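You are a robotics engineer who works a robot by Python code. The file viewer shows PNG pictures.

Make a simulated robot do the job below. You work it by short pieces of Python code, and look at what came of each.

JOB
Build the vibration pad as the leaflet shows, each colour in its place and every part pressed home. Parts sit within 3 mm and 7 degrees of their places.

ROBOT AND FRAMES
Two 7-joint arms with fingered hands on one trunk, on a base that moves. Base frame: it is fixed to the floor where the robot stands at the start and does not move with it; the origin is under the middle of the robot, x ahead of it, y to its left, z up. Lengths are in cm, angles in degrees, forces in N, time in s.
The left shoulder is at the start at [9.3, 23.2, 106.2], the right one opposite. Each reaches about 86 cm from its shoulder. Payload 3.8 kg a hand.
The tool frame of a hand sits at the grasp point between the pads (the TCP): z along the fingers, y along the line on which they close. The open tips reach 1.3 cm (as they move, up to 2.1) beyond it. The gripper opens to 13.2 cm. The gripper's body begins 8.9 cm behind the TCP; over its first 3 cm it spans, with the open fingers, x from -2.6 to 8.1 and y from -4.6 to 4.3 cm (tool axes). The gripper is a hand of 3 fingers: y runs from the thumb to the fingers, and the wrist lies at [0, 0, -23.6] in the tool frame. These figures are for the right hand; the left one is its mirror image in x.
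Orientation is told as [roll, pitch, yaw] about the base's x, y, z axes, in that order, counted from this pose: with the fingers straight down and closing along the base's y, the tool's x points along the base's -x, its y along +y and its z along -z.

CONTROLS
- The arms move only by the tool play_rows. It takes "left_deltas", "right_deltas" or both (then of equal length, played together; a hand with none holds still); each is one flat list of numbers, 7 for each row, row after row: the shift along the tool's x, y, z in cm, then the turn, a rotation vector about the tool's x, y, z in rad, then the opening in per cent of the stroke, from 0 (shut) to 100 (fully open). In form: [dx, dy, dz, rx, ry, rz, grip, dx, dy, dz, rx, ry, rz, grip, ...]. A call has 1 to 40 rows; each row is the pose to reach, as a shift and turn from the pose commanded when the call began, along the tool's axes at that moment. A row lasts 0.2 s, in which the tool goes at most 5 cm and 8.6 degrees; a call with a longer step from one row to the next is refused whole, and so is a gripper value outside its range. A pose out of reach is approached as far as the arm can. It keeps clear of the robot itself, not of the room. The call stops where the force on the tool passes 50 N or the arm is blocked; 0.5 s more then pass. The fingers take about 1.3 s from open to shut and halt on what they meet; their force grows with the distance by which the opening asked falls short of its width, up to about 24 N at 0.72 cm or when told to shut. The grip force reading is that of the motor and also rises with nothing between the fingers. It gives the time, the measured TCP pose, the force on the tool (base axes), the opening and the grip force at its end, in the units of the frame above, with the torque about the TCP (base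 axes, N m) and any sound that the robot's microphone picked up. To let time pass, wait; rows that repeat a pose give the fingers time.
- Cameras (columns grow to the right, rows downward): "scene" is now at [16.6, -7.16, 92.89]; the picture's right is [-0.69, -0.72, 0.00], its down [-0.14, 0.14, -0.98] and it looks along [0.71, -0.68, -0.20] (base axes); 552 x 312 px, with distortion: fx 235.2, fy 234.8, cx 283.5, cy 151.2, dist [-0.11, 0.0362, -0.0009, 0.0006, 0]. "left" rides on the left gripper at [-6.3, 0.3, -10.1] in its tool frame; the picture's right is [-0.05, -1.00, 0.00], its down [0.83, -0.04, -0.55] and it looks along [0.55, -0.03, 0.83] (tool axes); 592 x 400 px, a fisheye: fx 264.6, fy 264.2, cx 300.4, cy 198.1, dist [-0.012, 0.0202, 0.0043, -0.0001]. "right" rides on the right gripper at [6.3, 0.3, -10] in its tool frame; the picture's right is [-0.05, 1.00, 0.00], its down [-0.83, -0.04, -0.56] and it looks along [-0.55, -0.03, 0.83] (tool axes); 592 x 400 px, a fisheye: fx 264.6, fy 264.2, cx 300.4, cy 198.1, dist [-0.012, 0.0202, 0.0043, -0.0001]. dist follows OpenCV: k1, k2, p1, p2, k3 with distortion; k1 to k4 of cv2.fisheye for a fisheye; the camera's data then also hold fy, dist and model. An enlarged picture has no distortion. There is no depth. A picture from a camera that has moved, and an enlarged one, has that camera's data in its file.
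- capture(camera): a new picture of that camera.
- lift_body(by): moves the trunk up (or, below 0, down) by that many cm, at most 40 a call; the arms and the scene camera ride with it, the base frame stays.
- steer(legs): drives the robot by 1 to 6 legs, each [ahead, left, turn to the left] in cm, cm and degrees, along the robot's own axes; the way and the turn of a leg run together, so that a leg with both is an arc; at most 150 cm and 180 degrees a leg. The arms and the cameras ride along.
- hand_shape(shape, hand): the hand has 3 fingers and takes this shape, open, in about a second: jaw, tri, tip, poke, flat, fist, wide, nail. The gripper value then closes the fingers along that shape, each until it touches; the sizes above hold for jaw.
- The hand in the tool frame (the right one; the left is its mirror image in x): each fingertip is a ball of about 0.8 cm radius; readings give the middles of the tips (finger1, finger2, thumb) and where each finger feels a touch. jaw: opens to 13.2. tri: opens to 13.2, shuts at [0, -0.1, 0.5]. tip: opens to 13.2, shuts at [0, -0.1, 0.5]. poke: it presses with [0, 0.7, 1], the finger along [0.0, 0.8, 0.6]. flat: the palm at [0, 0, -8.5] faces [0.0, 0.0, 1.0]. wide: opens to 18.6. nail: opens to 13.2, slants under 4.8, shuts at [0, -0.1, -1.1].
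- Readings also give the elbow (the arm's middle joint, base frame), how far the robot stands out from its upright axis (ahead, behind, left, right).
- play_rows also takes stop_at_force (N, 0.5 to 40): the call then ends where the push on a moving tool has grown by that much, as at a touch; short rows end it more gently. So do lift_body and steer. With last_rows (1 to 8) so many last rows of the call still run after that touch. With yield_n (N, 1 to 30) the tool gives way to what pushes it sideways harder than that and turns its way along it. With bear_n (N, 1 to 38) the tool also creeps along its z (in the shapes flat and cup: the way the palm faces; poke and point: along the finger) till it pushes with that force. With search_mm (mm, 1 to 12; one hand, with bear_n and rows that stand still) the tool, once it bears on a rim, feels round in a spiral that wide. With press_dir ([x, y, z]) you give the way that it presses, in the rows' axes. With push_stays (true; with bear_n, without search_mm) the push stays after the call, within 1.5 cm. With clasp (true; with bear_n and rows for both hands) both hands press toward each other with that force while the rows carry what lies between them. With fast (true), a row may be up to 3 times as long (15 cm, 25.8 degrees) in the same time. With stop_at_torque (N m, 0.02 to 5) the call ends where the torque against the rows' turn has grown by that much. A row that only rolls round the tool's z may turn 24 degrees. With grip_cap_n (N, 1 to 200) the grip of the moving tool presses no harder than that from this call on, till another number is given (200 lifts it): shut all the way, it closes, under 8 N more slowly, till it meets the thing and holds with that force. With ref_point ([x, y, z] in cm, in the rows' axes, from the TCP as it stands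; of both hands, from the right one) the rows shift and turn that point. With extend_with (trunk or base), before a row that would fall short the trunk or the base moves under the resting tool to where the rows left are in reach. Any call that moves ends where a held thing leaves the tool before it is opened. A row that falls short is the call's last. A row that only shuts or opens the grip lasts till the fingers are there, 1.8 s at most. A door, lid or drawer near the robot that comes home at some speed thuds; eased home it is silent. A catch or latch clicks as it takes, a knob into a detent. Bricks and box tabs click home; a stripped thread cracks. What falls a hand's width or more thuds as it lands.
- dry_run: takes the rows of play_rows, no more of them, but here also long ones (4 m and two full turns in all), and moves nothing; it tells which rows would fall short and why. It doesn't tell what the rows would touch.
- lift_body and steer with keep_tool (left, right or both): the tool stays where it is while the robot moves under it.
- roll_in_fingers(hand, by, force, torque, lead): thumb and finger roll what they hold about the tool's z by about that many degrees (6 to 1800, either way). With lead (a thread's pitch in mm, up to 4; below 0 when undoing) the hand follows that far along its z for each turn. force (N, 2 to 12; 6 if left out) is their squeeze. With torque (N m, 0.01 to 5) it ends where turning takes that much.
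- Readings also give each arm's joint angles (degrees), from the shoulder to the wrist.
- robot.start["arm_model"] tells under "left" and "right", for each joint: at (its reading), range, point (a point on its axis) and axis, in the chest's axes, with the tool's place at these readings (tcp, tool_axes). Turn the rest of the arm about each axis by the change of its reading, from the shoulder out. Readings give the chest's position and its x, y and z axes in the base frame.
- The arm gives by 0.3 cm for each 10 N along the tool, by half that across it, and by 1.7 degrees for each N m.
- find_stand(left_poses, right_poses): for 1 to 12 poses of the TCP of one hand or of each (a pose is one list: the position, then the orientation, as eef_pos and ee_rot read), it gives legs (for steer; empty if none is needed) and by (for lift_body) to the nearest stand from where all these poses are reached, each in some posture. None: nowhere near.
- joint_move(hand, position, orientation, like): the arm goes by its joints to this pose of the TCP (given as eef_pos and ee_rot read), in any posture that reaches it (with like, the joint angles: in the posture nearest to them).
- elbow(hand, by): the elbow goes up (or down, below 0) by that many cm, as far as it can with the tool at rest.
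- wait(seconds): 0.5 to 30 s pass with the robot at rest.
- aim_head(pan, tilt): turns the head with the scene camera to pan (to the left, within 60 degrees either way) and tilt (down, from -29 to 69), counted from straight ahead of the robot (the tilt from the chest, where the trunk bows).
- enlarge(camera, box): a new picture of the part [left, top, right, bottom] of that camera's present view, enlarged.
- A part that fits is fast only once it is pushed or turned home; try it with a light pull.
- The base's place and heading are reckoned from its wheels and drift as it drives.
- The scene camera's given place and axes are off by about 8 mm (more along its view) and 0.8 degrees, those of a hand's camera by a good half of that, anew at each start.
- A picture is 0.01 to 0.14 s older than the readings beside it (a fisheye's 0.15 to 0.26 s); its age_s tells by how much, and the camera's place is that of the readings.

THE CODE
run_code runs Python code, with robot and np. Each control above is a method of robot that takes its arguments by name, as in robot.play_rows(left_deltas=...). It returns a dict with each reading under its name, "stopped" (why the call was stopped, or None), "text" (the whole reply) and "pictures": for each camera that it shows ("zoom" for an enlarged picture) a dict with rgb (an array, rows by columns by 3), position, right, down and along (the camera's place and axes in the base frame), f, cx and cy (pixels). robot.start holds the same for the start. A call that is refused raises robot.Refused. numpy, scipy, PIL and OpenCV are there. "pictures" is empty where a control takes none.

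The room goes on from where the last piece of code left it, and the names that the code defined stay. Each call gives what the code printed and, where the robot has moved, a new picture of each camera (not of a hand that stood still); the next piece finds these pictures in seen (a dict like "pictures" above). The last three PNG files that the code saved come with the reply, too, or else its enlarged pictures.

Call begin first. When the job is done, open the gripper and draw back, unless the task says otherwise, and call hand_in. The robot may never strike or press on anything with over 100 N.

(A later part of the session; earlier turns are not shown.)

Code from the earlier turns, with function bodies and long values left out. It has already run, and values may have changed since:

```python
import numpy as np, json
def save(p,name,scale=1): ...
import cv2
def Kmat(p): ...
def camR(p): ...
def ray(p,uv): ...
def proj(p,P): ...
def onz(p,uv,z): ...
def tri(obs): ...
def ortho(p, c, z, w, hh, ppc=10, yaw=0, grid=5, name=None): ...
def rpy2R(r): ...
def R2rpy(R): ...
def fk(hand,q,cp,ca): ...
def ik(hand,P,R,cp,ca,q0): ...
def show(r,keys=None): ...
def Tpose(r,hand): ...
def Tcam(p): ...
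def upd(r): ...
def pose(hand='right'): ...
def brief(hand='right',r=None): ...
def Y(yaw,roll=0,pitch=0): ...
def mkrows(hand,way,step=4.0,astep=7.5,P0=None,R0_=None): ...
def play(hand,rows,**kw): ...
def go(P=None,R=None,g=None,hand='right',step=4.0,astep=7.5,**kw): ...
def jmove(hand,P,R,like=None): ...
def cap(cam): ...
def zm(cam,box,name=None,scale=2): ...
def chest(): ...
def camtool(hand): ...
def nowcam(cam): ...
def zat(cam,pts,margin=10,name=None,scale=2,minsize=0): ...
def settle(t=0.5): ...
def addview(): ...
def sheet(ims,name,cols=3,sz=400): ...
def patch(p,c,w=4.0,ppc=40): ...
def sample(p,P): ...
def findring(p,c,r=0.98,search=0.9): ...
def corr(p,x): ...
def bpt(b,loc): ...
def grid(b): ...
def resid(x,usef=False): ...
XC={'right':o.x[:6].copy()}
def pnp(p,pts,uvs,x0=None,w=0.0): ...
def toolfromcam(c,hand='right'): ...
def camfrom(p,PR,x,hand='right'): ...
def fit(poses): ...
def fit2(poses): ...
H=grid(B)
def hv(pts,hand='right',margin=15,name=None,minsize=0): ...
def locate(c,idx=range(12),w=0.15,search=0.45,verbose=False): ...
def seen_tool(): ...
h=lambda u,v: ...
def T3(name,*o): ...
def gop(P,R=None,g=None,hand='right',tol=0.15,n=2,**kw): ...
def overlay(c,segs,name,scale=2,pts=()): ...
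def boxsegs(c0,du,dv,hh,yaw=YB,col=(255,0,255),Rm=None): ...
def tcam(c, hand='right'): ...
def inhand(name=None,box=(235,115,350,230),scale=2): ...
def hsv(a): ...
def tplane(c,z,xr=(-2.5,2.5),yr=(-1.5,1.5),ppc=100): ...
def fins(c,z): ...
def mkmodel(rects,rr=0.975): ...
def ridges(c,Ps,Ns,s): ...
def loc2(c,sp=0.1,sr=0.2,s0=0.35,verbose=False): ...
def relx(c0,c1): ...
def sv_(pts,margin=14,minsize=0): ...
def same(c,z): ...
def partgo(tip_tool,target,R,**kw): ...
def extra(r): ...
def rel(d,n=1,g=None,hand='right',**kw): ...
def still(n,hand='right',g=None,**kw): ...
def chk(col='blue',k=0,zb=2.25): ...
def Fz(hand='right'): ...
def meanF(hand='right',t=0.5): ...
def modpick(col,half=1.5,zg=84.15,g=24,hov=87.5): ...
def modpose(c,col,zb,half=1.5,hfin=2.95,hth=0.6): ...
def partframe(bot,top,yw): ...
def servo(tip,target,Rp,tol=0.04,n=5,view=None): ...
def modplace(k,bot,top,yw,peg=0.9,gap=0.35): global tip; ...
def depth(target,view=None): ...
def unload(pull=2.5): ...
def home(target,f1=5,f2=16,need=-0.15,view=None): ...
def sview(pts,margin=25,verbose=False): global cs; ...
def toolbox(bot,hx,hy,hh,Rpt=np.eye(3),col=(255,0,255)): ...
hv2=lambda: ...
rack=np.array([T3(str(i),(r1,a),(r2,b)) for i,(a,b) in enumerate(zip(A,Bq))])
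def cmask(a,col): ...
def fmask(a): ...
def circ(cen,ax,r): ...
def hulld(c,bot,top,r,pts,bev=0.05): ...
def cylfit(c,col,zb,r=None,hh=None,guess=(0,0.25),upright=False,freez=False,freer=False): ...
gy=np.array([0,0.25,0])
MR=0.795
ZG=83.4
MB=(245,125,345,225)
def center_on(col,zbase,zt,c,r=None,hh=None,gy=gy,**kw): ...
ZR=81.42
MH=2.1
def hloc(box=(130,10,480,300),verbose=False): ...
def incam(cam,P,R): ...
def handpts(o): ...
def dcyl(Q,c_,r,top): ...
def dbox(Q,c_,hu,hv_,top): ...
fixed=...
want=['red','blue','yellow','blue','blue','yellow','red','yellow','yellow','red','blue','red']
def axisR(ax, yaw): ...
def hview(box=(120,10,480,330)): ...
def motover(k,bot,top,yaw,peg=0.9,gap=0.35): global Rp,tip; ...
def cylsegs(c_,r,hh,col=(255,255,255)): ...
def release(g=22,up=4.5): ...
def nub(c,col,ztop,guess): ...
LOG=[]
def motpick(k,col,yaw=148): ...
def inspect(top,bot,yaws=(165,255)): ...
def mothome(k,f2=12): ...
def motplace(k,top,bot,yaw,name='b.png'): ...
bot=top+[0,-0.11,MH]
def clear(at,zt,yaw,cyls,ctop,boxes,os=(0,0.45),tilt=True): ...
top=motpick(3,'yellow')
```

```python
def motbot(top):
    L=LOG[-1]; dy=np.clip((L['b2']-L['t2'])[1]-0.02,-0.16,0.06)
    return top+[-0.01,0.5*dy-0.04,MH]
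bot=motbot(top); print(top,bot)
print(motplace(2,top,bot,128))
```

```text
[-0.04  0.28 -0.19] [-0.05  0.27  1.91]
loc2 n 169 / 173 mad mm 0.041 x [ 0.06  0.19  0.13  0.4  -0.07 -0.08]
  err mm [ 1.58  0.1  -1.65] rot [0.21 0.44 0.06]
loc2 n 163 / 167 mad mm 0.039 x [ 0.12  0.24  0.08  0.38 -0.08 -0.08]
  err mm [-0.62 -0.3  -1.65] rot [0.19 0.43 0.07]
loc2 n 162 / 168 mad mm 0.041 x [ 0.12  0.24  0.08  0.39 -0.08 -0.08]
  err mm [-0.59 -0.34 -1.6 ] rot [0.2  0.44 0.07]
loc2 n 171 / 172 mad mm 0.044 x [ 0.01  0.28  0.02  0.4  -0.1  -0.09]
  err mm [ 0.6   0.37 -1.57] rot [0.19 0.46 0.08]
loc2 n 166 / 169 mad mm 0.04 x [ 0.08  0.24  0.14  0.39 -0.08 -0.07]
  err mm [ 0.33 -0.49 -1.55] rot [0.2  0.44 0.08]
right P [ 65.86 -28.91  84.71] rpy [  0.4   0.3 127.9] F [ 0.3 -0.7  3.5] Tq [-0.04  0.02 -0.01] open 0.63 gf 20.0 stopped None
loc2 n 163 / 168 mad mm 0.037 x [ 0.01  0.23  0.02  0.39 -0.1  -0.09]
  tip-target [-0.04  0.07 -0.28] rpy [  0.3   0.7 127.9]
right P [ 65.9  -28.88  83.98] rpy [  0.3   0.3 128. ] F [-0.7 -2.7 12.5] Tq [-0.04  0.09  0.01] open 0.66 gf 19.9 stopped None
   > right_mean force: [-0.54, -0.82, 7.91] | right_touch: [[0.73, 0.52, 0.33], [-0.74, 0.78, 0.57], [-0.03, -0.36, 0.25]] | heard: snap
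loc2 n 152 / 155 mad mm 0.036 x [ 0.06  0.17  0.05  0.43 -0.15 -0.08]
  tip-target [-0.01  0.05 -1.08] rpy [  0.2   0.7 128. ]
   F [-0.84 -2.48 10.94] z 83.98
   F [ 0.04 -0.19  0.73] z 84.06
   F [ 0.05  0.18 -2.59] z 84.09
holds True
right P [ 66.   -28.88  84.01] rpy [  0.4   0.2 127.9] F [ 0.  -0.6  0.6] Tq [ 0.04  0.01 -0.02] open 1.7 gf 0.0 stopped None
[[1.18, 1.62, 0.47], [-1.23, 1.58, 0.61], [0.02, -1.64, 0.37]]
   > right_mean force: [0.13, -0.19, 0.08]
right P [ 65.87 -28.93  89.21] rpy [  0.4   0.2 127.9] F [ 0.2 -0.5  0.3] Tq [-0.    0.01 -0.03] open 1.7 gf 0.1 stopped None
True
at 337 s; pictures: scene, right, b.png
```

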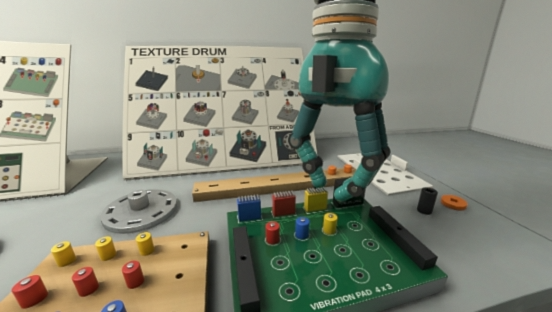

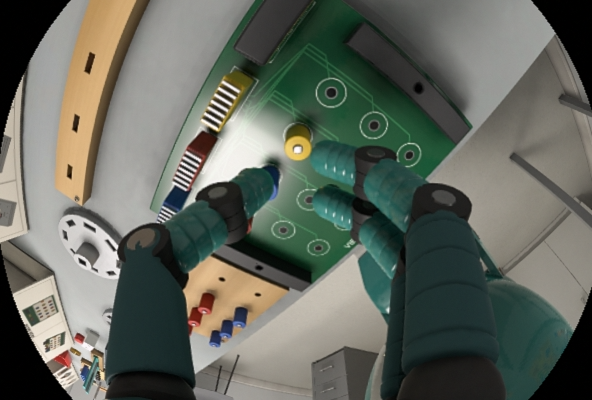

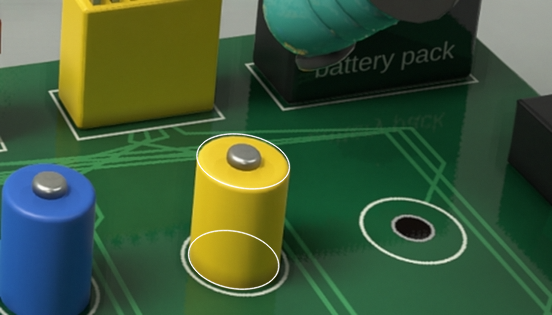

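```python
ZG=83.55
top=motpick(10,'blue'); bot=motbot(top); print(top,bot)
print(motplace(3,top,bot,115))
```

```text
cyl bot [0.09 0.16 4.08] top [0.14 0.14 1.98] r 0.795 n 328 inl 198 med px 0.84
  nub [0.11 0.13 1.98] [  55   56 2484]
  cyl bot [0.04 0.27 2.13] top [0.12 0.25 0.03] r 0.795 n 368 inl 193 med px 1.31
  nub [0.07 0.23 0.03] [  51   56 2377]
  cyl bot [-0.06  0.23  2.16] top [0.02 0.21 0.06] r 0.795 n 391 inl 195 med px 1.56
  nub [-0.03  0.19  0.06] [  51   56 2379]
right P [59.55 -7.14 83.57] rpy [ -0.2   0.1 148. ] F [-0.2  0.8 -0.3] Tq [ 0.02  0.03 -0.03] open 0.44 gf 20.0 stopped None
[[1.2, 0.54, 0.45], [-1.23, 1.24, 0.54], [-0.07, -1.02, 0.37]]
right P [59.46 -7.12 85.7 ] rpy [ -0.2   0.1 148. ] F [-0.1  0.3 -0.8] Tq [-0.02  0.04  0.02] open 0.41 gf 20.0 stopped None
   > right_mean force: [0.14, -0.01, 0.14] | right_touch: [[0.62, 0.39, 0.22], [-0.84, 0.84, 0.5], [-0.11, -0.43, 0.34]]
[[1.16, 0.33, 0.34], [-1.22, 1.2, 0.6], [-0.07, -1.02, 0.37]]
  nub [-0.14  0.37  0.06] [  50   53 2198]
  cyl bot [-0.08  0.14  2.16] top [-0.08  0.41  0.06] r 0.795 n 51 inl 51 med px 0.17
[-0.09  0.39  0.06] [-0.1   0.27  2.16]
loc2 n 131 / 135 mad mm 0.06 x [ 0.09  0.32  0.08  0.58  0.06 -0.22]
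  err mm [ 1.03 -0.64 -1.94] rot [ 0.36  0.4  -0.24]
loc2 n 129 / 130 mad mm 0.06 x [ 0.12  0.23  0.07  0.53  0.07 -0.2 ]
  err mm [-0.77  0.02 -1.97] rot [ 0.32  0.36 -0.22]
loc2 n 128 / 131 mad mm 0.053 x [ 0.05  0.21 -0.02  0.54  0.07 -0.19]
  err mm [ 0.61  0.66 -1.92] rot [ 0.33  0.36 -0.22]
loc2 n 126 / 130 mad mm 0.049 x [-0.05  0.24  0.09  0.53  0.05 -0.2 ]
  err mm [-0.55  0.35 -1.79] rot [ 0.32  0.38 -0.22]
loc2 n 128 / 131 mad mm 0.054 x [ 0.04  0.11  0.15  0.55  0.06 -0.19]
  err mm [ 0.51  0.18 -1.71] rot [ 0.34  0.37 -0.22]
right P [ 65.98 -32.43  85.04] rpy [  3.    0.3 115.1] F [0.2 0.1 2.5] Tq [ 0.01  0.   -0.02] open 0.33 gf 19.9 stopped None
loc2 n 135 / 135 mad mm 0.05 x [ 0.08  0.06  0.01  0.5  -0.04 -0.15]
  tip-target [-0.01  0.03 -0.28] rpy [  2.9   0.8 115.2]
right P [ 66.   -32.5   84.35] rpy [  2.8   0.3 115.1] F [ 1.8  0.1 10.8] Tq [ 0.02  0.02 -0.01] open 0.38 gf 19.5 stopped None
   > right_mean force: [1.55, -0.5, 8.06] | right_touch: [[0.66, 0.34, 0.36], [-0.78, 0.87, 0.5], [0.0, -0.25, 0.47]] | heard: snap
loc2 n 136 / 139 mad mm 0.045 x [ 0.05  0.11  0.06  0.56 -0.03 -0.06]
  tip-target [ 0.01  0.03 -0.99] rpy [  2.8   0.9 115.2]
   F [ 1.29  0.15 10.68] z 84.35
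   F [ 2.13 -0.13 -0.39] z 84.3
   F [ 2.69 -0.54  0.19] z 84.3
   F [ 3.07  1.03 -1.89] z 84.33
holds True
right P [ 65.74 -32.64  84.38] rpy [  3.1   0.4 115.1] F [-0.9  0.3  0.4] Tq [-0.01 -0.02 -0.02] open 1.82 gf 0.2 stopped None
[[1.2, 1.71, 0.46], [-1.24, 1.64, 0.52], [0.01, -1.79, 0.44]]
   > right_mean force: [0.08, 0.5, 0.1]
right P [ 66.   -32.66  89.39] rpy [  3.1   0.4 115.1] F [-0.4 -0.8  0.6] Tq [ 0.01 -0.02 -0.01] open 1.82 gf 0.1 stopped None
True
at 372 s; pictures: scene, right, a.png, b.png
```

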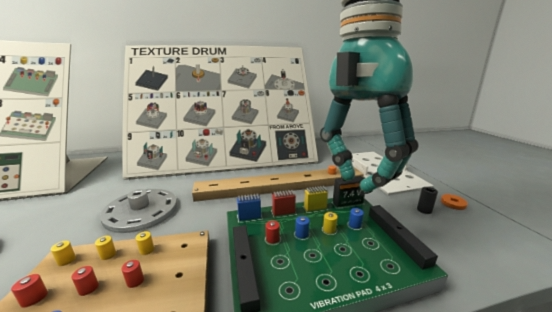

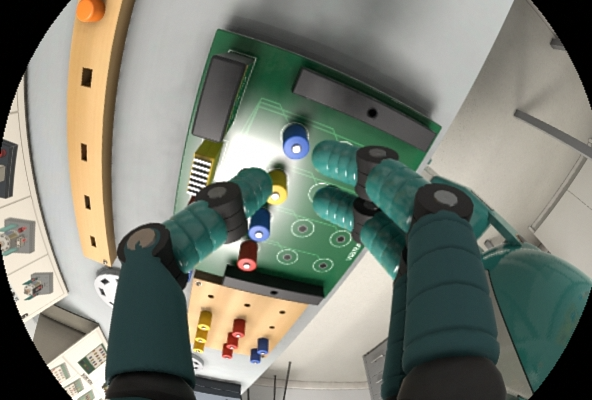

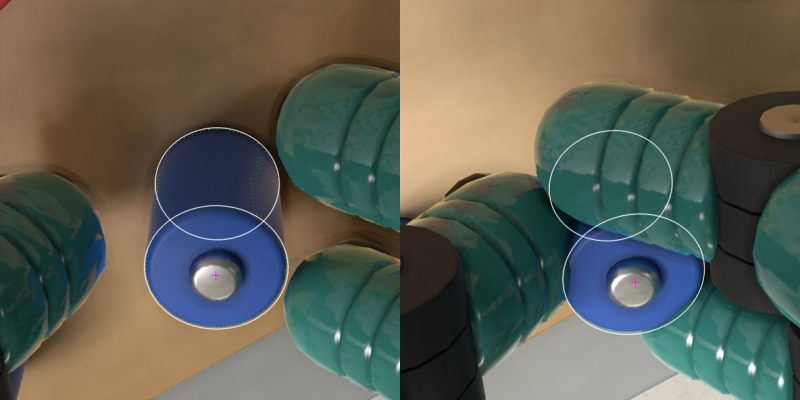

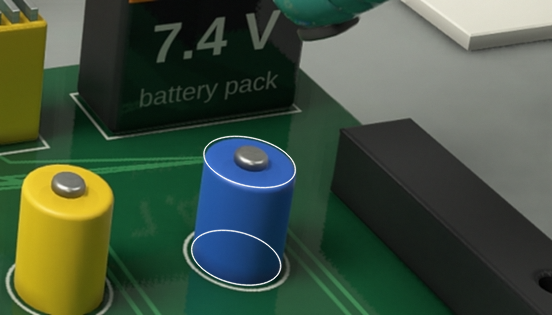

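```python
ZG=83.38; gy=np.array([0.05,0.27,0])
def one(kr,kh,yaw,name='b.png'):
    col=want[kh]; assert col==['yellow','red','blue'][kr//4]
    top=motpick(kr,col); bot=motbot(top); print(top,bot)
    ok=motplace(kh,top,bot,yaw,name); print('RESULT',kh,col,ok); return ok
one(9,4,130)
```

```text
cyl bot [0.1  0.13 3.92] top [0.18 0.12 1.82] r 0.795 n 332 inl 178 med px 1.13
  nub [0.13 0.11 1.82] [  53   57 2466]
  cyl bot [-0.08  0.35  2.  ] top [-0.09  0.32 -0.1 ] r 0.795 n 358 inl 217 med px 0.99
  nub [-0.12  0.3  -0.1 ] [  52   59 2508]
  cyl bot [0.09 0.3  2.03] top [ 0.12  0.27 -0.07] r 0.795 n 368 inl 208 med px 1.19
  nub [ 0.08  0.26 -0.07] [  52   58 2459]
right P [59.49 -2.81 83.45] rpy [  0.3  -0.1 148.1] F [0.2 1.  0.7] Tq [ 0.01 -0.04  0.03] open 0.78 gf 20.4 stopped None
[[1.22, 0.86, 0.39], [-1.22, 1.2, 0.56], [-0.01, -0.91, 0.28]]
right P [59.36 -2.86 85.44] rpy [  0.3  -0.1 148.1] F [0.5 0.9 0. ] Tq [-0.02  0.01  0.02] open 0.68 gf 20.1 stopped None
   > right_mean force: [0.16, 0.06, -0.4] | right_touch: [[0.57, 0.7, 0.45], [-0.72, 0.91, 0.33], [0.01, -0.34, 0.45]]
[[1.18, 0.85, 0.42], [-1.22, 1.11, 0.4], [-0.01, -0.91, 0.28]]
  nub [-0.06  0.41 -0.07] [  52   57 2379]
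  cyl bot [0.16 0.49 2.03] top [-0.15  0.41 -0.07] r 0.795 n 128 inl 69 med px 1.15
[-0.02  0.43 -0.07] [-0.03  0.42  2.03]
loc2 n 185 / 185 mad mm 0.035 x [ 0.11  0.26  0.04  0.17 -0.06  0.06]
  err mm [ 1.24 -0.95 -2.15] rot [ 0.08  0.21 -0.12]
loc2 n 178 / 178 mad mm 0.03 x [ 0.15  0.11  0.    0.22 -0.02 -0.01]
  err mm [-0.24  0.57 -0.64] rot [ 0.12  0.24 -0.1 ]
loc2 n 178 / 178 mad mm 0.029 x [ 0.02  0.28 -0.06  0.2  -0.07  0.04]
  err mm [-0.54 -1.05 -0.6 ] rot [ 0.09  0.24 -0.13]
loc2 n 179 / 179 mad mm 0.034 x [ 0.05  0.23  0.06  0.18 -0.03 -0.01]
  err mm [ 0.27  0.38 -0.59] rot [ 0.08  0.23 -0.09]
right P [ 62.48 -21.66  84.85] rpy [  0.2   0.2 130.2] F [-1.4 -1.1  3.4] Tq [-0.03  0.05 -0.02] open 0.71 gf 20.1 stopped None
loc2 n 170 / 170 mad mm 0.033 x [ 0.06  0.24  0.04  0.26 -0.05  0.07]
  tip-target [-0.09 -0.04 -0.26] rpy [  0.2   0.5 130.1]
right P [ 62.52 -21.49  84.03] rpy [  0.1   0.3 130.2] F [-1.2 -2.7 11.7] Tq [-0.03  0.03  0.01] open 0.73 gf 20.2 stopped None
   > right_mean force: [-1.59, -1.22, 7.66] | right_touch: [[0.67, 0.71, 0.54], [-0.7, 0.87, 0.43], [0.0, -0.39, 0.25]] | heard: snap
loc2 n 151 / 151 mad mm 0.03 x [ 0.14  0.17 -0.04  0.24 -0.01  0.07]
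  tip-target [-0.06  0.   -1.05] rpy [  0.1   0.5 130.1]
   F [-0.38 -2.44 11.64] z 84.03
   F [ 0.04 -0.72  0.33] z 84.18
   F [-0.05 -0.57  0.02] z 84.18
   F [-0.35 -0.2  -5.04] z 84.22
holds True
right P [ 62.5  -21.49  84.22] rpy [  0.3   0.2 130.2] F [-0.5 -0.1 -0.5] Tq [ 0.01 -0.01  0.02] open 1.83 gf 0.0 stopped None
[[1.24, 1.56, 0.57], [-1.21, 1.59, 0.49], [0.02, -1.65, 0.34]]
   > right_mean force: [-0.14, -0.21, -0.2]
right P [ 62.54 -21.54  89.05] rpy [  0.3   0.2 130.1] F [ 0.1 -0.8 -0.6] Tq [-0.01  0.01 -0.03] open 1.75 gf 0.0 stopped None
RESULT 4 blue True
at 406 s; pictures: scene, right, a.png, b.png
```

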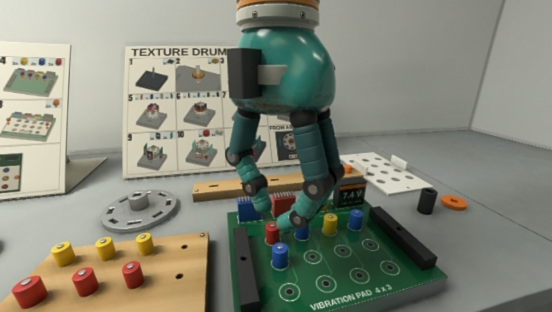

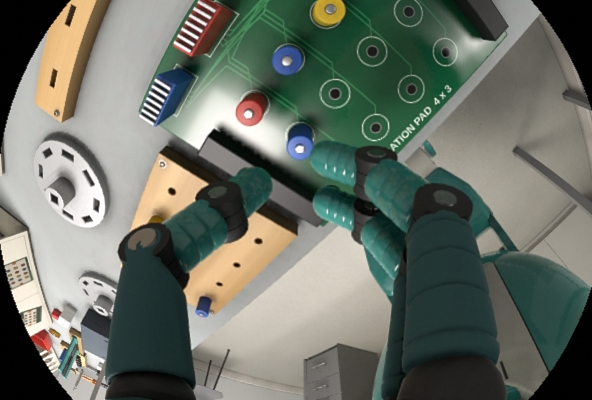

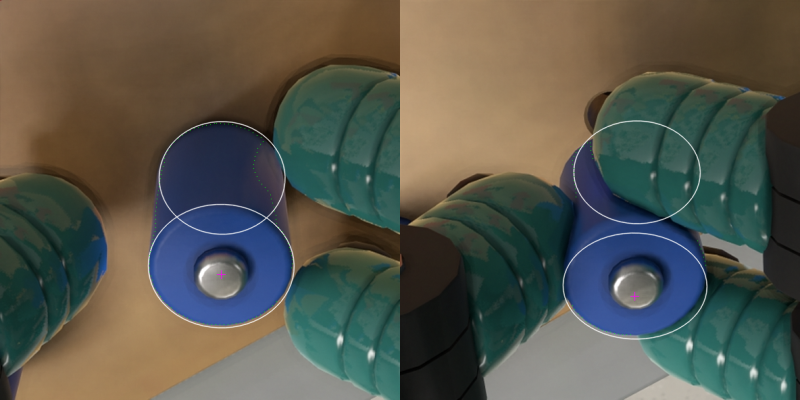

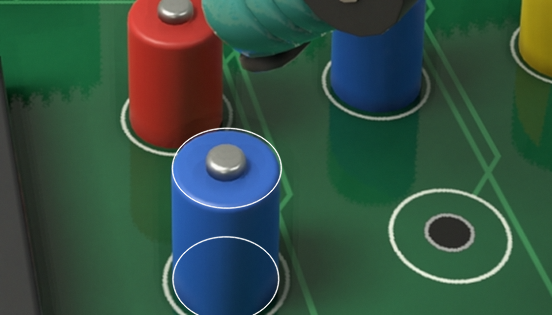

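```python
def motbot(top):
    L=LOG[-1]; dy=np.clip((L['b2']-L['t2'])[1]-0.02,-0.16,0.06)
    return top+[-0.01,0.25*dy-0.07,MH]
import io,contextlib
def quiet(f,*a,**k):
    buf=io.StringIO()
    try:
        with contextlib.redirect_stdout(buf): return f(*a,**k)
    finally:
        for l in buf.getvalue().split('\n'):
            if any(w in l for w in('STOP','NOT IN','NO SNAP','heard','tip-target','holds','RESULT','no nub','few')): print(l if 'heard' not in l else '   '+l[l.index('heard'):])
if quiet(one,2,5,133,'b.png'): quiet(one,6,6,133,'c.png')
print(LOG[-2]['ft'],LOG[-1]['ft'])
```

```text
tip-target [-0.09  0.05 -0.37] rpy [  2.5   0.2 132.9]
   heard: snap
  tip-target [-0.11  0.07 -1.13] rpy [  2.3   0.2 132.9]
holds True
RESULT 5 yellow True
  tip-target [-0.05  0.03 -0.26] rpy [  1.4   0.5 133.1]
   heard: snap
  tip-target [-0.03  0.05 -1.08] rpy [  1.2   0.5 133.2]
holds True
RESULT 6 red True
[[1.18, 0.9, 0.41], [-1.17, 1.2, 0.47], [0.01, -0.84, 0.33]] [[1.21, 0.88, 0.43], [-1.25, 1.1, 0.54], [-0.04, -1.0, 0.31]]
at 470 s; pictures: scene, right, b.png, a.png, c.png
```

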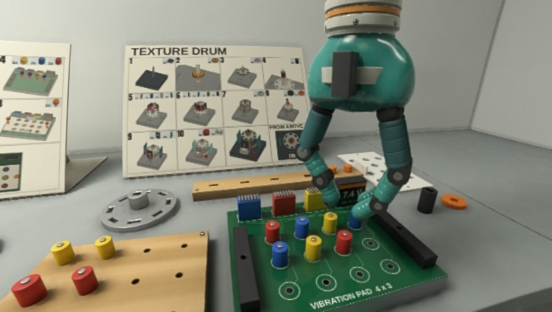

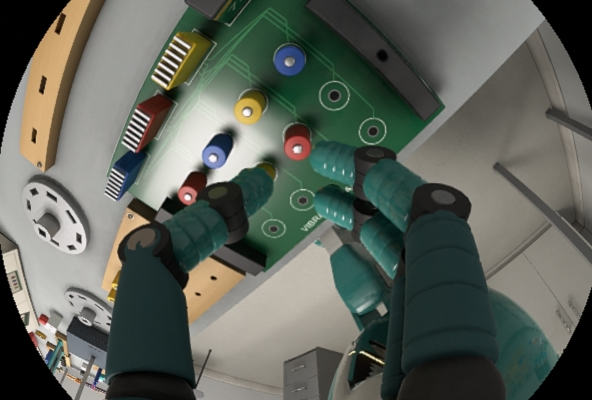

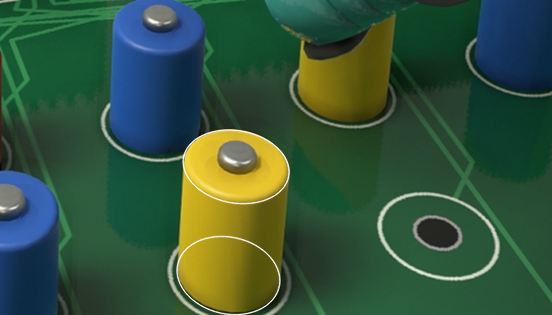

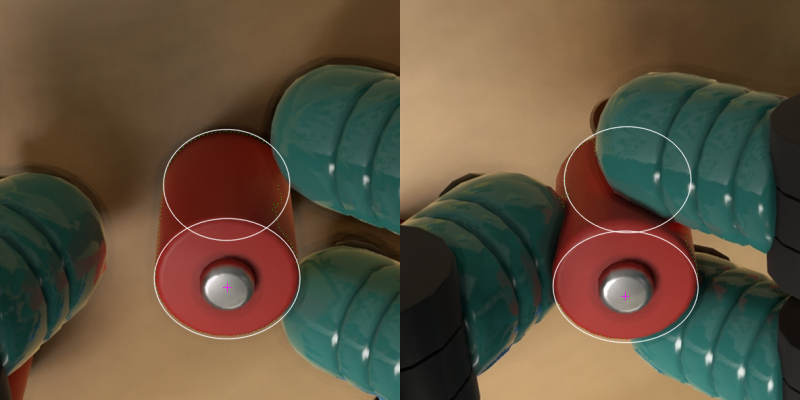

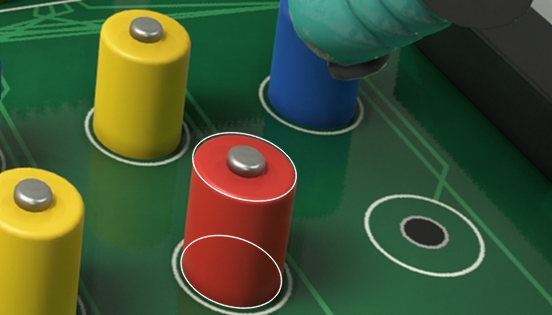

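```python
def one(kr,kh,yaw,name='b.png'):
    col=want[kh]; assert col==['yellow','red','blue'][kr//4]
    top=motpick(kr,col)+[0.05,0,-0.08]; bot=motbot(top); print(top,bot)
    ok=motplace(kh,top,bot,yaw,name); print('RESULT',kh,col,ok); return ok
top=quiet(motpick,1,'yellow')+[0.05,0,-0.08]; bot=motbot(top); print(top,bot,LOG[-1]['ft'])
P,R=motover(7,bot,top,59); brief()
z=sview([H[7]+[0,0,1.5]],32); save(z,'b.png',1.5)
```

```text
[ 0.1   0.38 -0.39] [0.09 0.27 1.71] [[1.21, 1.13, 0.51], [-1.17, 0.72, 0.55], [-0.01, -0.97, 0.29]]
loc2 n 105 / 106 mad mm 0.043 x [ 0.03  0.19  0.04  0.58 -0.08 -0.15]
  err mm [-2.33 -2.21 -2.12] rot [ 0.62 -0.35 -0.21]
loc2 n 90 / 92 mad mm 0.045 x [ 0.17  0.29  0.1   0.56 -0.02 -0.12]
  err mm [-0.23 -0.52 -0.3 ] rot [-0.28  0.34  0.29]
loc2 n 100 / 103 mad mm 0.045 x [ 0.16  0.27  0.08  0.56  0.   -0.12]
  err mm [-0.12 -0.39 -0.28] rot [-0.28  0.33  0.27]
right P [ 62.36 -32.89  85.19] rpy [ 2.9 -0.7 58.6] F [ 0.  -1.1 -0.6] Tq [ 0.01 -0.03  0.01] open 0.57 gf 20.1 stopped None
at 491 s; pictures: scene, right, a.png, b.png
```

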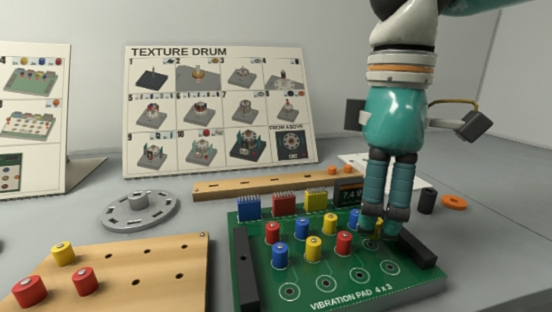

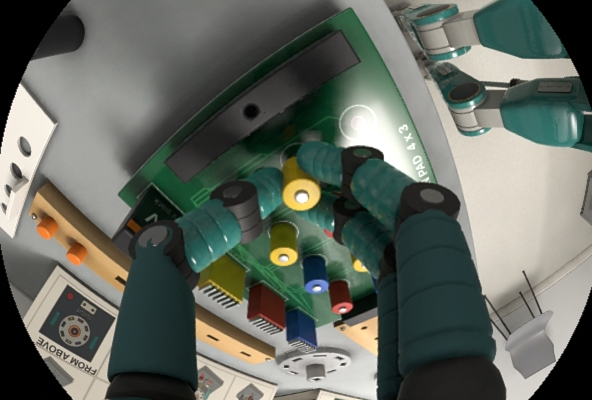

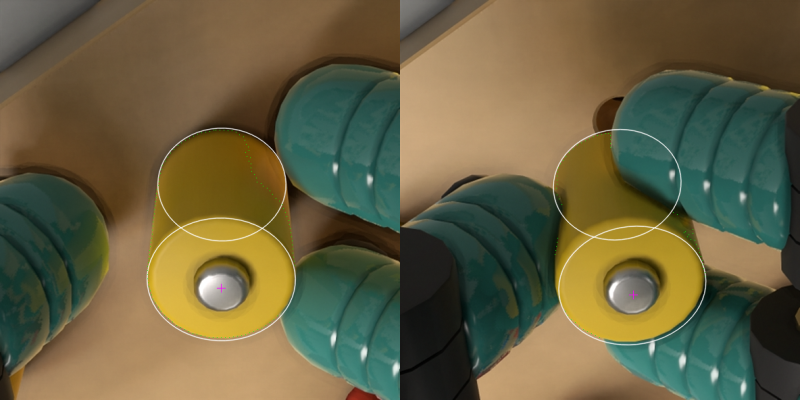

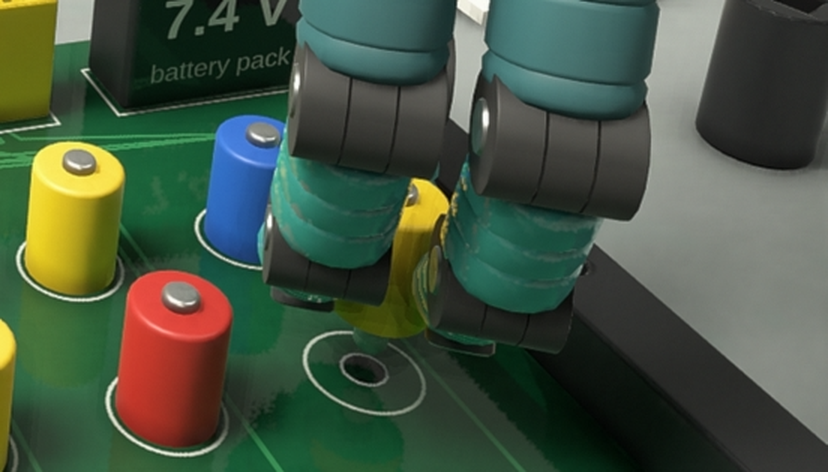

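```python
if mothome(7):
    release(g=12,up=5)
    z=sview([H[7]+[0,0,1]],22); overlay(z,cylsegs(H[7],0.8,2.1),'b.png',scale=1);
```

```text
right P [ 62.26 -32.73  84.4 ] rpy [ 2.9 -0.8 58.6] F [ 0.1 -0.1  4. ] Tq [ 0.05  0.02 -0.03] open 0.6 gf 20.4 stopped None
loc2 n 90 / 93 mad mm 0.052 x [ 0.08  0.27 -0.07  0.55 -0.06 -0.15]
  tip-target [-0.04  0.07 -0.3 ] rpy [ 2.8 -0.2 58.7]
right P [ 62.34 -32.74  83.84] rpy [ 2.6 -0.6 58.6] F [-0.1  0.3 11.5] Tq [-0.03 -0.03  0.02] open 0.61 gf 19.9 stopped None
   > right_mean force: [0.83, -0.02, 7.79] | right_touch: [[0.7, 0.62, 0.33], [-0.65, 0.56, 0.5], [0.13, -0.65, 0.53]] | heard: snap
loc2 n 81 / 83 mad mm 0.03 x [ 0.15  0.16  0.05  0.37 -0.01 -0.11]
  tip-target [-0.02  0.11 -0.99] rpy [ 2.5 -0.2 58.7]
   F [ 0.84  0.13 11.71] z 83.84
   F [ 1.77 -0.31  2.  ] z 83.87
   F [ 2.15  2.64 -2.5 ] z 83.77
holds True
right P [ 62.2  -32.75  83.77] rpy [ 2.9 -0.5 58.7] F [0.5 0.  1. ] Tq [-0.02  0.    0.01] open 1.45 gf 0.0 stopped None
[[1.17, 1.42, 0.48], [-1.15, 1.15, 0.48], [0.01, -1.48, 0.28]]
   > right_mean force: [-0.03, 0.43, 0.08]
right P [ 62.21 -32.71  88.92] rpy [ 2.9 -0.5 58.7] F [-0.6  0.2 -0.2] Tq [ 0.01 -0.02  0.02] open 1.61 gf 0.0 stopped None
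at 503 s; pictures: scene, right, b.png
```

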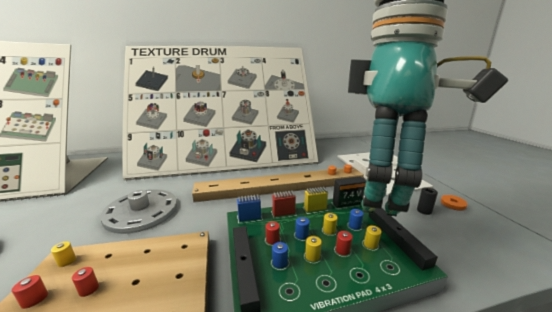

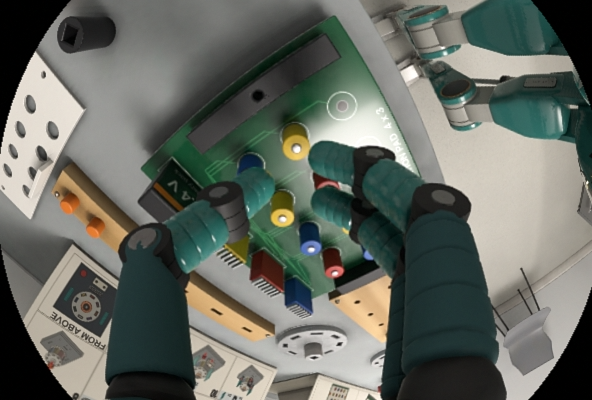

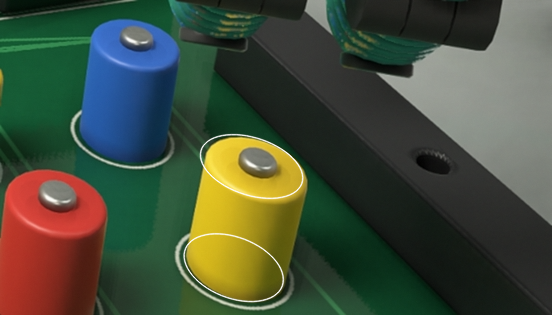

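```python
one(0,8,130)
```

```text
cyl bot [0.18 0.27 3.87] top [0.18 0.25 1.77] r 0.795 n 336 inl 283 med px 0.41
  nub [0.18 0.25 1.77] [  50   52 2072]
  cyl bot [-0.04  0.23  1.94] top [-0.04  0.21 -0.16] r 0.795 n 384 inl 296 med px 0.58
  nub [-0.05  0.21 -0.16] [  51   54 2237]
  cyl bot [0.05 0.29 2.02] top [ 0.02  0.28 -0.08] r 0.795 n 370 inl 280 med px 0.73
  nub [ 0.02  0.28 -0.08] [  51   54 2268]
right P [68.23  1.24 83.43] rpy [ -0.1   0.  147.5] F [0.3 0.5 0.9] Tq [ 0.03 -0.01 -0.02] open 0.68 gf 14.1 stopped None
[[1.26, 1.12, 0.44], [-1.21, 0.89, 0.56], [0.05, -1.12, 0.23]]
right P [68.28  1.17 85.4 ] rpy [  0.    0.  147.6] F [0.2 0.4 0. ] Tq [ 0.    0.02 -0.02] open 0.68 gf 14.3 stopped None
   > right_mean force: [0.06, 0.15, -0.1] | right_touch: [[0.73, 0.83, 0.56], [-0.69, 0.68, 0.44], [-0.02, -0.38, 0.35]]
[[1.26, 1.12, 0.44], [-1.21, 0.89, 0.56], [0.05, -1.12, 0.23]]
  nub [ 0.06  0.31 -0.08] [  52   55 2353]
  cyl bot [0.12 0.23 2.02] top [ 0.04  0.31 -0.08] r 0.795 n 172 inl 144 med px 0.44
[ 0.11  0.31 -0.16] [0.1  0.21 1.94]
loc2 n 107 / 107 mad mm 0.046 x [ 0.14  0.24 -0.03  0.19 -0.13 -0.02]
  err mm [ 0.69  0.36 -1.07] rot [ 0.14  0.18 -0.05]
loc2 n 111 / 111 mad mm 0.045 x [ 0.15  0.18  0.    0.22 -0.13 -0.02]
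  err mm [ 0.73  0.39 -2.09] rot [ 0.17  0.19 -0.05]
loc2 n 108 / 109 mad mm 0.045 x [ 0.06  0.16  0.06  0.22 -0.13 -0.03]
  err mm [-0.47 -0.34  0.01] rot [ 0.17  0.21 -0.06]
right P [ 58.78 -21.39  84.58] rpy [  2.6   0.3 130.1] F [-0.1  0.4  4.3] Tq [0.05 0.01 0.  ] open 0.67 gf 20.0 stopped None
loc2 n 94 / 94 mad mm 0.038 x [ 0.15  0.22 -0.13  0.2  -0.09  0.01]
  tip-target [-0.01  0.05 -0.29] rpy [  2.5   0.5 130. ]
right P [ 58.85 -21.48  84.01] rpy [  2.4   0.3 130.1] F [ 0.3  0.1 11.9] Tq [ 0.02  0.01 -0.01] open 0.68 gf 20.4 stopped None
   > right_mean force: [-0.03, 0.93, 7.86] | right_touch: [[0.73, 0.82, 0.43], [-0.69, 0.63, 0.45], [-0.03, -0.36, 0.28]] | heard: snap
loc2 n 71 / 71 mad mm 0.044 x [0.11 0.19 0.07 0.03 0.12 0.12]
  tip-target [-0.02  0.05 -1.02] rpy [  2.6   0.3 130.1]
   F [-0.17  0.   12.17] z 84.01
   F [-0.06  1.69  0.58] z 84.02
   F [ 0.67  3.57 -2.64] z 84.05
holds True
right P [ 58.76 -21.56  83.98] rpy [  2.6   0.2 130.2] F [ 0.1 -0.5 -0.6] Tq [-0.03  0.02 -0.01] open 1.79 gf 0.1 stopped None
[[1.18, 1.63, 0.52], [-1.21, 1.7, 0.56], [-0.06, -1.68, 0.46]]
   > right_mean force: [0.09, 0.12, -0.16]
right P [ 58.7  -21.49  88.97] rpy [  2.6   0.2 130.2] F [ 0.6  0.1 -0.5] Tq [-0.01 -0.03 -0.01] open 1.79 gf 0.0 stopped None
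RESULT 8 yellow True
at 535 s; pictures: scene, right, a.png, b.png
```

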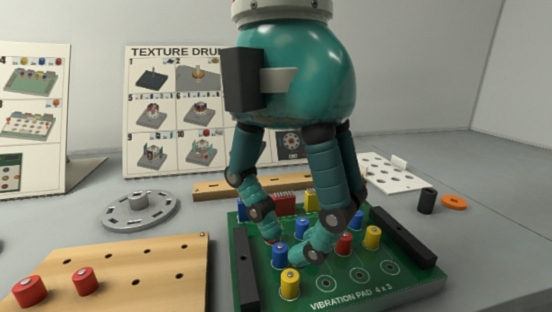

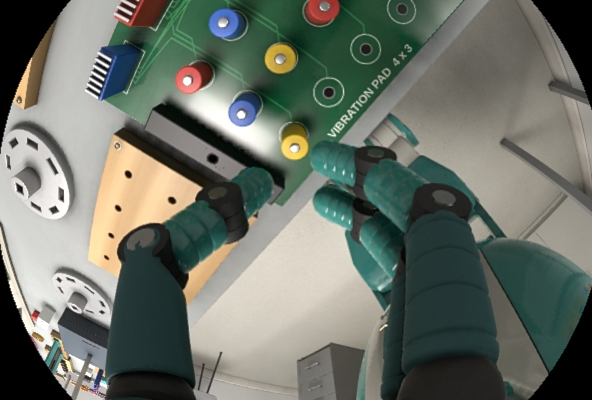

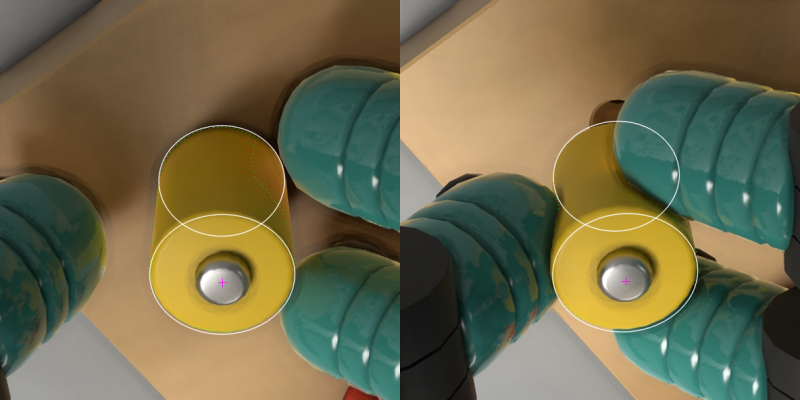

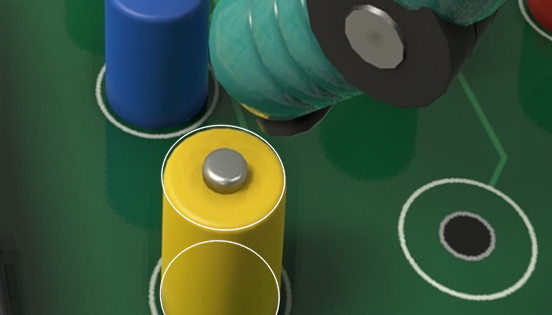

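```python
XP=np.array([0.1,0.22,0.03,0.35,-0.07,-0.04])
def hview(box=(120,10,480,330)):
    z=zm('right',box); return loc2(corr(camfrom(z,pose(),XC['right']),XP),verbose=True)
one(5,9,133,'b.png')
```

```text
cyl bot [0.21 0.29 4.09] top [0.2  0.28 1.99] r 0.795 n 302 inl 243 med px 0.54
  nub [0.19 0.28 1.99] [  51   54 2180]
  cyl bot [0.04 0.25 2.09] top [-0.05  0.24 -0.01] r 0.795 n 387 inl 292 med px 0.58
  nub [-0.04  0.25 -0.01] [  53   55 2381]
right P [63.78 -2.84 83.51] rpy [  0.1  -0.3 148.2] F [-0.8 -0.5  0.5] Tq [ 0.02  0.02 -0.02] open 0.63 gf 19.5 stopped None
[[1.17, 0.93, 0.49], [-1.19, 0.86, 0.5], [0.04, -1.06, 0.35]]
right P [63.71 -2.83 85.39] rpy [  0.1  -0.3 148.2] F [-0.9 -0.4 -0.2] Tq [ 0.02 -0.02  0.04] open 0.63 gf 20.2 stopped None
   > right_mean force: [-0.05, -0.11, -0.27] | right_touch: [[0.67, 0.56, 0.49], [-0.7, 0.68, 0.43], [-0.02, -0.47, 0.39]]
[[1.17, 0.93, 0.49], [-1.19, 0.86, 0.5], [0.04, -1.06, 0.35]]
  nub [-0.06  0.25 -0.01] [  55   56 2501]
  cyl bot [0.05 0.18 2.09] top [-0.11  0.26 -0.01] r 0.795 n 160 inl 101 med px 0.79
[-0.02  0.24 -0.09] [-0.03  0.15  2.01]
loc2 n 108 / 110 mad mm 0.038 x [ 0.1  -0.03  0.08  0.01 -0.    0.06]
  err mm [0.82 0.69 0.38] rot [0.28 0.27 0.25]
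loc2 n 109 / 112 mad mm 0.033 x [ 0.03 -0.03 -0.04  0.04 -0.03  0.03]
  err mm [ 0.55 -0.3   0.31] rot [0.28 0.33 0.23]
loc2 n 110 / 111 mad mm 0.032 x [-0.02 -0.08  0.04  0.03 -0.02  0.05]
  err mm [-0.43 -0.04  0.35] rot [0.29 0.31 0.25]
right P [ 58.7  -25.22  84.73] rpy [  2.6   0.2 132.8] F [-1.2  1.8  3.2] Tq [ 0.06  0.08 -0.01] open 0.59 gf 20.0 stopped None
loc2 n 98 / 98 mad mm 0.036 x [-0.06  0.01 -0.04  0.02 -0.05 -0.03]
  tip-target [-0.02  0.04 -0.33] rpy [  2.5   0.6 132.8]
right P [ 58.68 -25.14  83.97] rpy [  2.5   0.  132.8] F [-2.6  0.7 13. ] Tq [ 0.    0.02 -0.04] open 0.6 gf 19.7 stopped None
   > right_mean force: [-0.96, 1.77, 7.72] | right_touch: [[0.67, 0.62, 0.45], [-0.74, 0.53, 0.56], [0.02, -0.47, 0.37]] | heard: snap
loc2 n 89 / 90 mad mm 0.037 x [-0.01  0.02 -0.09  0.14 -0.06 -0.03]
  tip-target [-0.05  0.07 -1.06] rpy [  2.4   0.5 132.8]
   F [-2.39  1.4  13.08] z 83.97
   F [-1.17  2.94  0.9 ] z 84.13
   F [-0.79  3.21 -1.88] z 84.15
holds True
right P [ 58.8  -25.15  84.15] rpy [  2.7   0.2 132.7] F [-0.5  0.5  0.2] Tq [ 0.01 -0.02  0.06] open 1.79 gf 0.0 stopped None
[[1.19, 1.6, 0.47], [-1.19, 1.59, 0.51], [0.02, -1.8, 0.47]]
   > right_mean force: [0.03, 0.05, 0.06]
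right P [ 58.67 -25.24  88.92] rpy [  2.7   0.2 132.7] F [ 0.3  0.1 -0.9] Tq [-0.01  0.01  0.01] open 1.8 gf 0.0 stopped None
RESULT 9 red True
at 565 s; pictures: scene, right, a.png, b.png
```

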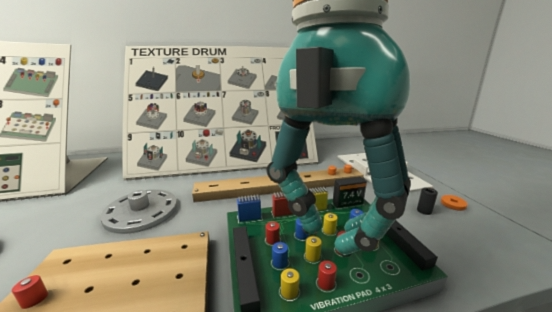

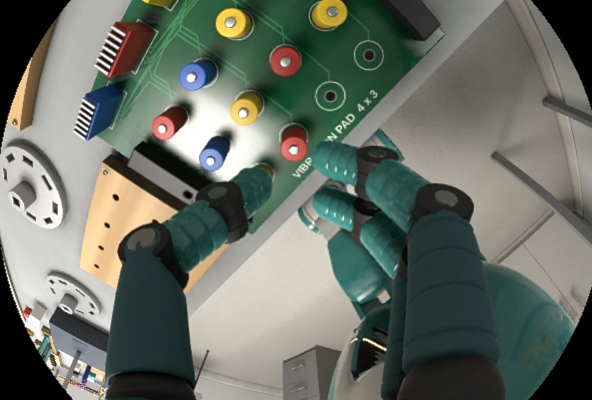

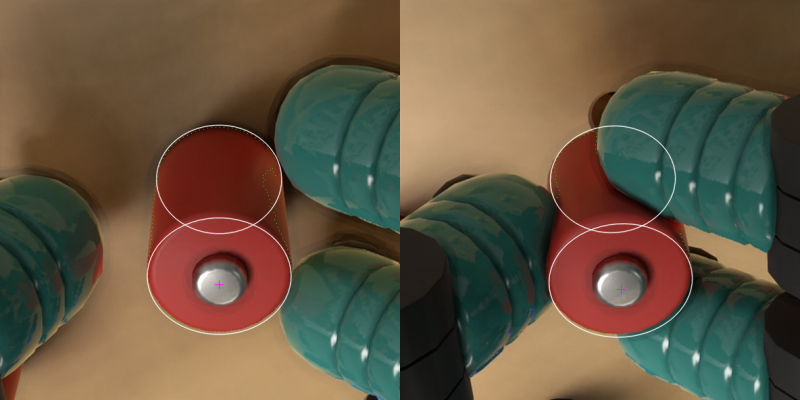

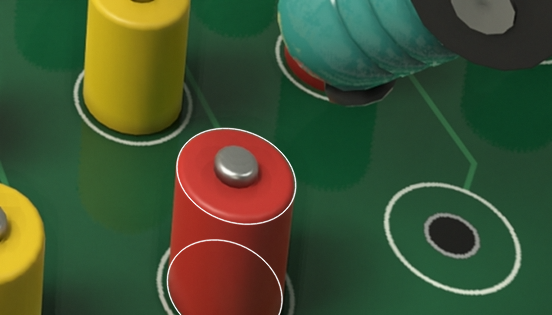

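```python
if quiet(one,8,10,133,'c.png'):
    top=quiet(motpick,4,'red')+[0.07,0,-0.08]; bot=motbot(top); print(top,bot,LOG[-1]['ft'])
    P,R=motover(11,bot,top,59); brief()
    z=sview([H[11]+[0,0,1.5]],32); save(z,'b.png',1.5)
```

```text
tip-target [-0.08  0.03 -0.27] rpy [  1.6   0.3 132.9]
   heard: snap
  tip-target [-0.07  0.05 -1.04] rpy [  1.4   0.2 132.9]
holds True
RESULT 10 blue True
[ 0.    0.33 -0.11] [-0.01  0.25  1.99] [[1.15, 1.01, 0.37], [-1.2, 1.11, 0.31], [-0.01, -1.03, 0.25]]
loc2 n 87 / 91 mad mm 0.047 x [-0.1  -0.09 -0.02  0.12 -0.16  0.02]
  err mm [ 1.52 -2.52 -2.38] rot [ 0.67 -0.28 -0.2 ]
loc2 n 80 / 82 mad mm 0.046 x [ 0.09 -0.09 -0.08  0.04 -0.12 -0.2 ]
  err mm [-0.85  0.28 -0.35] rot [-0.16  0.45 -0.21]
loc2 n 77 / 82 mad mm 0.051 x [ 0.    0.03  0.1   0.02 -0.19 -0.13]
  err mm [-0.38 -0.44 -0.24] rot [-0.17  0.47 -0.21]
right P [ 58.59 -32.87  85.51] rpy [ 2.3 -0.5 59.2] F [-0.6 -0.2 -0.1] Tq [-0.    0.01 -0.05] open 0.87 gf 19.8 stopped None
at 616 s; pictures: scene, right, c.png, a.png, b.png
```

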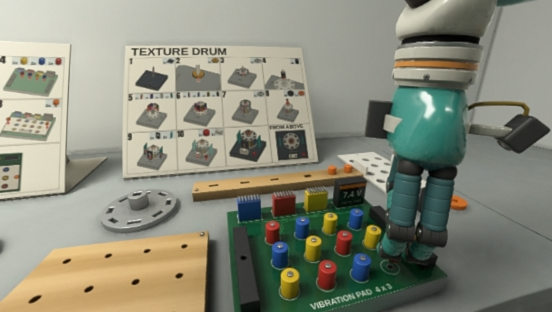

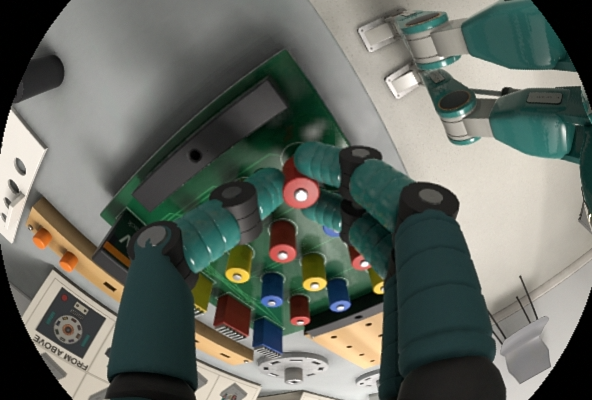

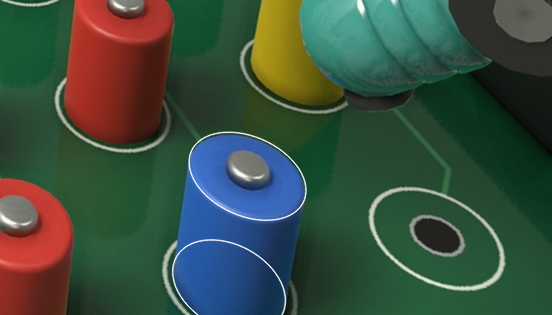

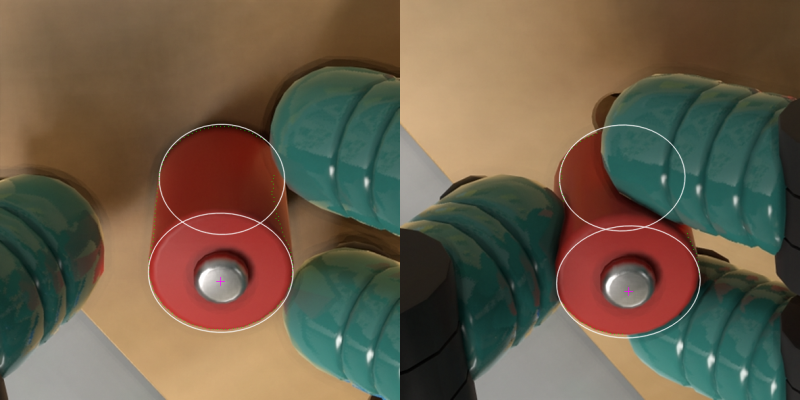

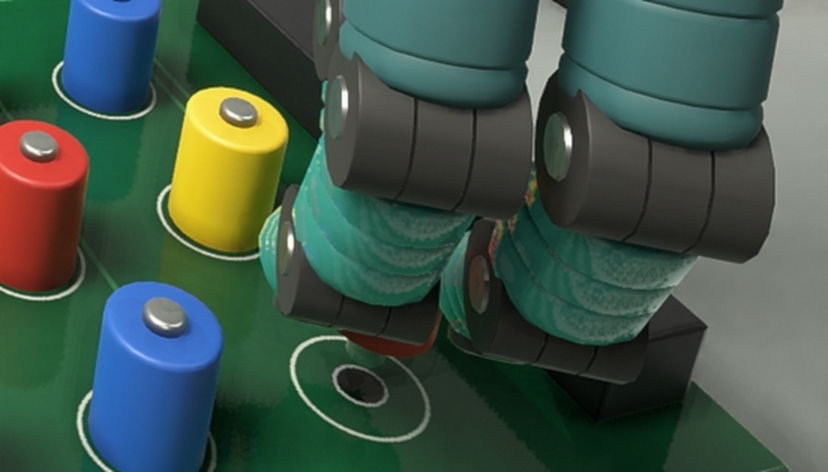

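```python
if mothome(11):
    release(g=13,up=5)
    go([62,-28,93],Y(90),g=100,step=2); go([63,-27,93],Y(180),step=2); settle()
    c=hview((150,0,460,260)); cM=c
    segs=[]
    for k in range(12): segs+=cylsegs(H[k],0.8,2.1)[1:]
    overlay(c,segs,'a.png',scale=2);
```

```text
right P [ 58.58 -32.78  84.73] rpy [ 2.3 -0.6 59.2] F [-0.4 -1.   3.9] Tq [ 0.03 -0.01 -0.03] open 0.87 gf 20.3 stopped None
loc2 n 80 / 81 mad mm 0.049 x [-0.01  0.04 -0.02  0.09 -0.19 -0.13]
  tip-target [ 0.01  0.07 -0.31] rpy [ 2.  -0.1 59.2]
right P [ 58.72 -32.72  84.08] rpy [ 2.1 -0.7 59.1] F [-1.2 -2.1 11.7] Tq [-0.06  0.04  0.  ] open 0.91 gf 19.9 stopped None
   > right_mean force: [-0.93, -0.58, 7.87] | right_touch: [[0.73, 0.73, 0.59], [-0.7, 0.68, 0.41], [-0.05, -0.47, 0.28]] | heard: snap
loc2 n 71 / 75 mad mm 0.034 x [ 0.06 -0.08  0.02  0.2  -0.04 -0.11]
  tip-target [ 0.01  0.11 -1.07] rpy [ 2.  -0.1 59.2]
   F [-0.82 -1.26 11.36] z 84.08
   F [ 1.04 -0.28  0.52] z 84.14
   F [ 0.05  0.07 -2.78] z 84.16
holds True
right P [ 58.71 -32.75  84.16] rpy [ 2.2 -0.6 59.2] F [-0.6 -0.   0.5] Tq [0.05 0.02 0.01] open 1.6 gf 0.1 stopped None
[[1.18, 1.28, 0.45], [-1.16, 1.37, 0.44], [0.0, -1.36, 0.35]]
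   > right_mean force: [-0.11, 0.2, -0.33]
right P [ 58.53 -32.64  89.13] rpy [ 2.2 -0.6 59.2] F [ 0.2 -0.2 -0.4] Tq [-0.03  0.01  0.02] open 1.58 gf 0.0 stopped None
loc2 n 77 / 78 mad mm 0.039 x [-0.05 -0.02 -0.08 -0.01 -0.02 -0.04]
at 632 s; pictures: scene, right, a.png
```

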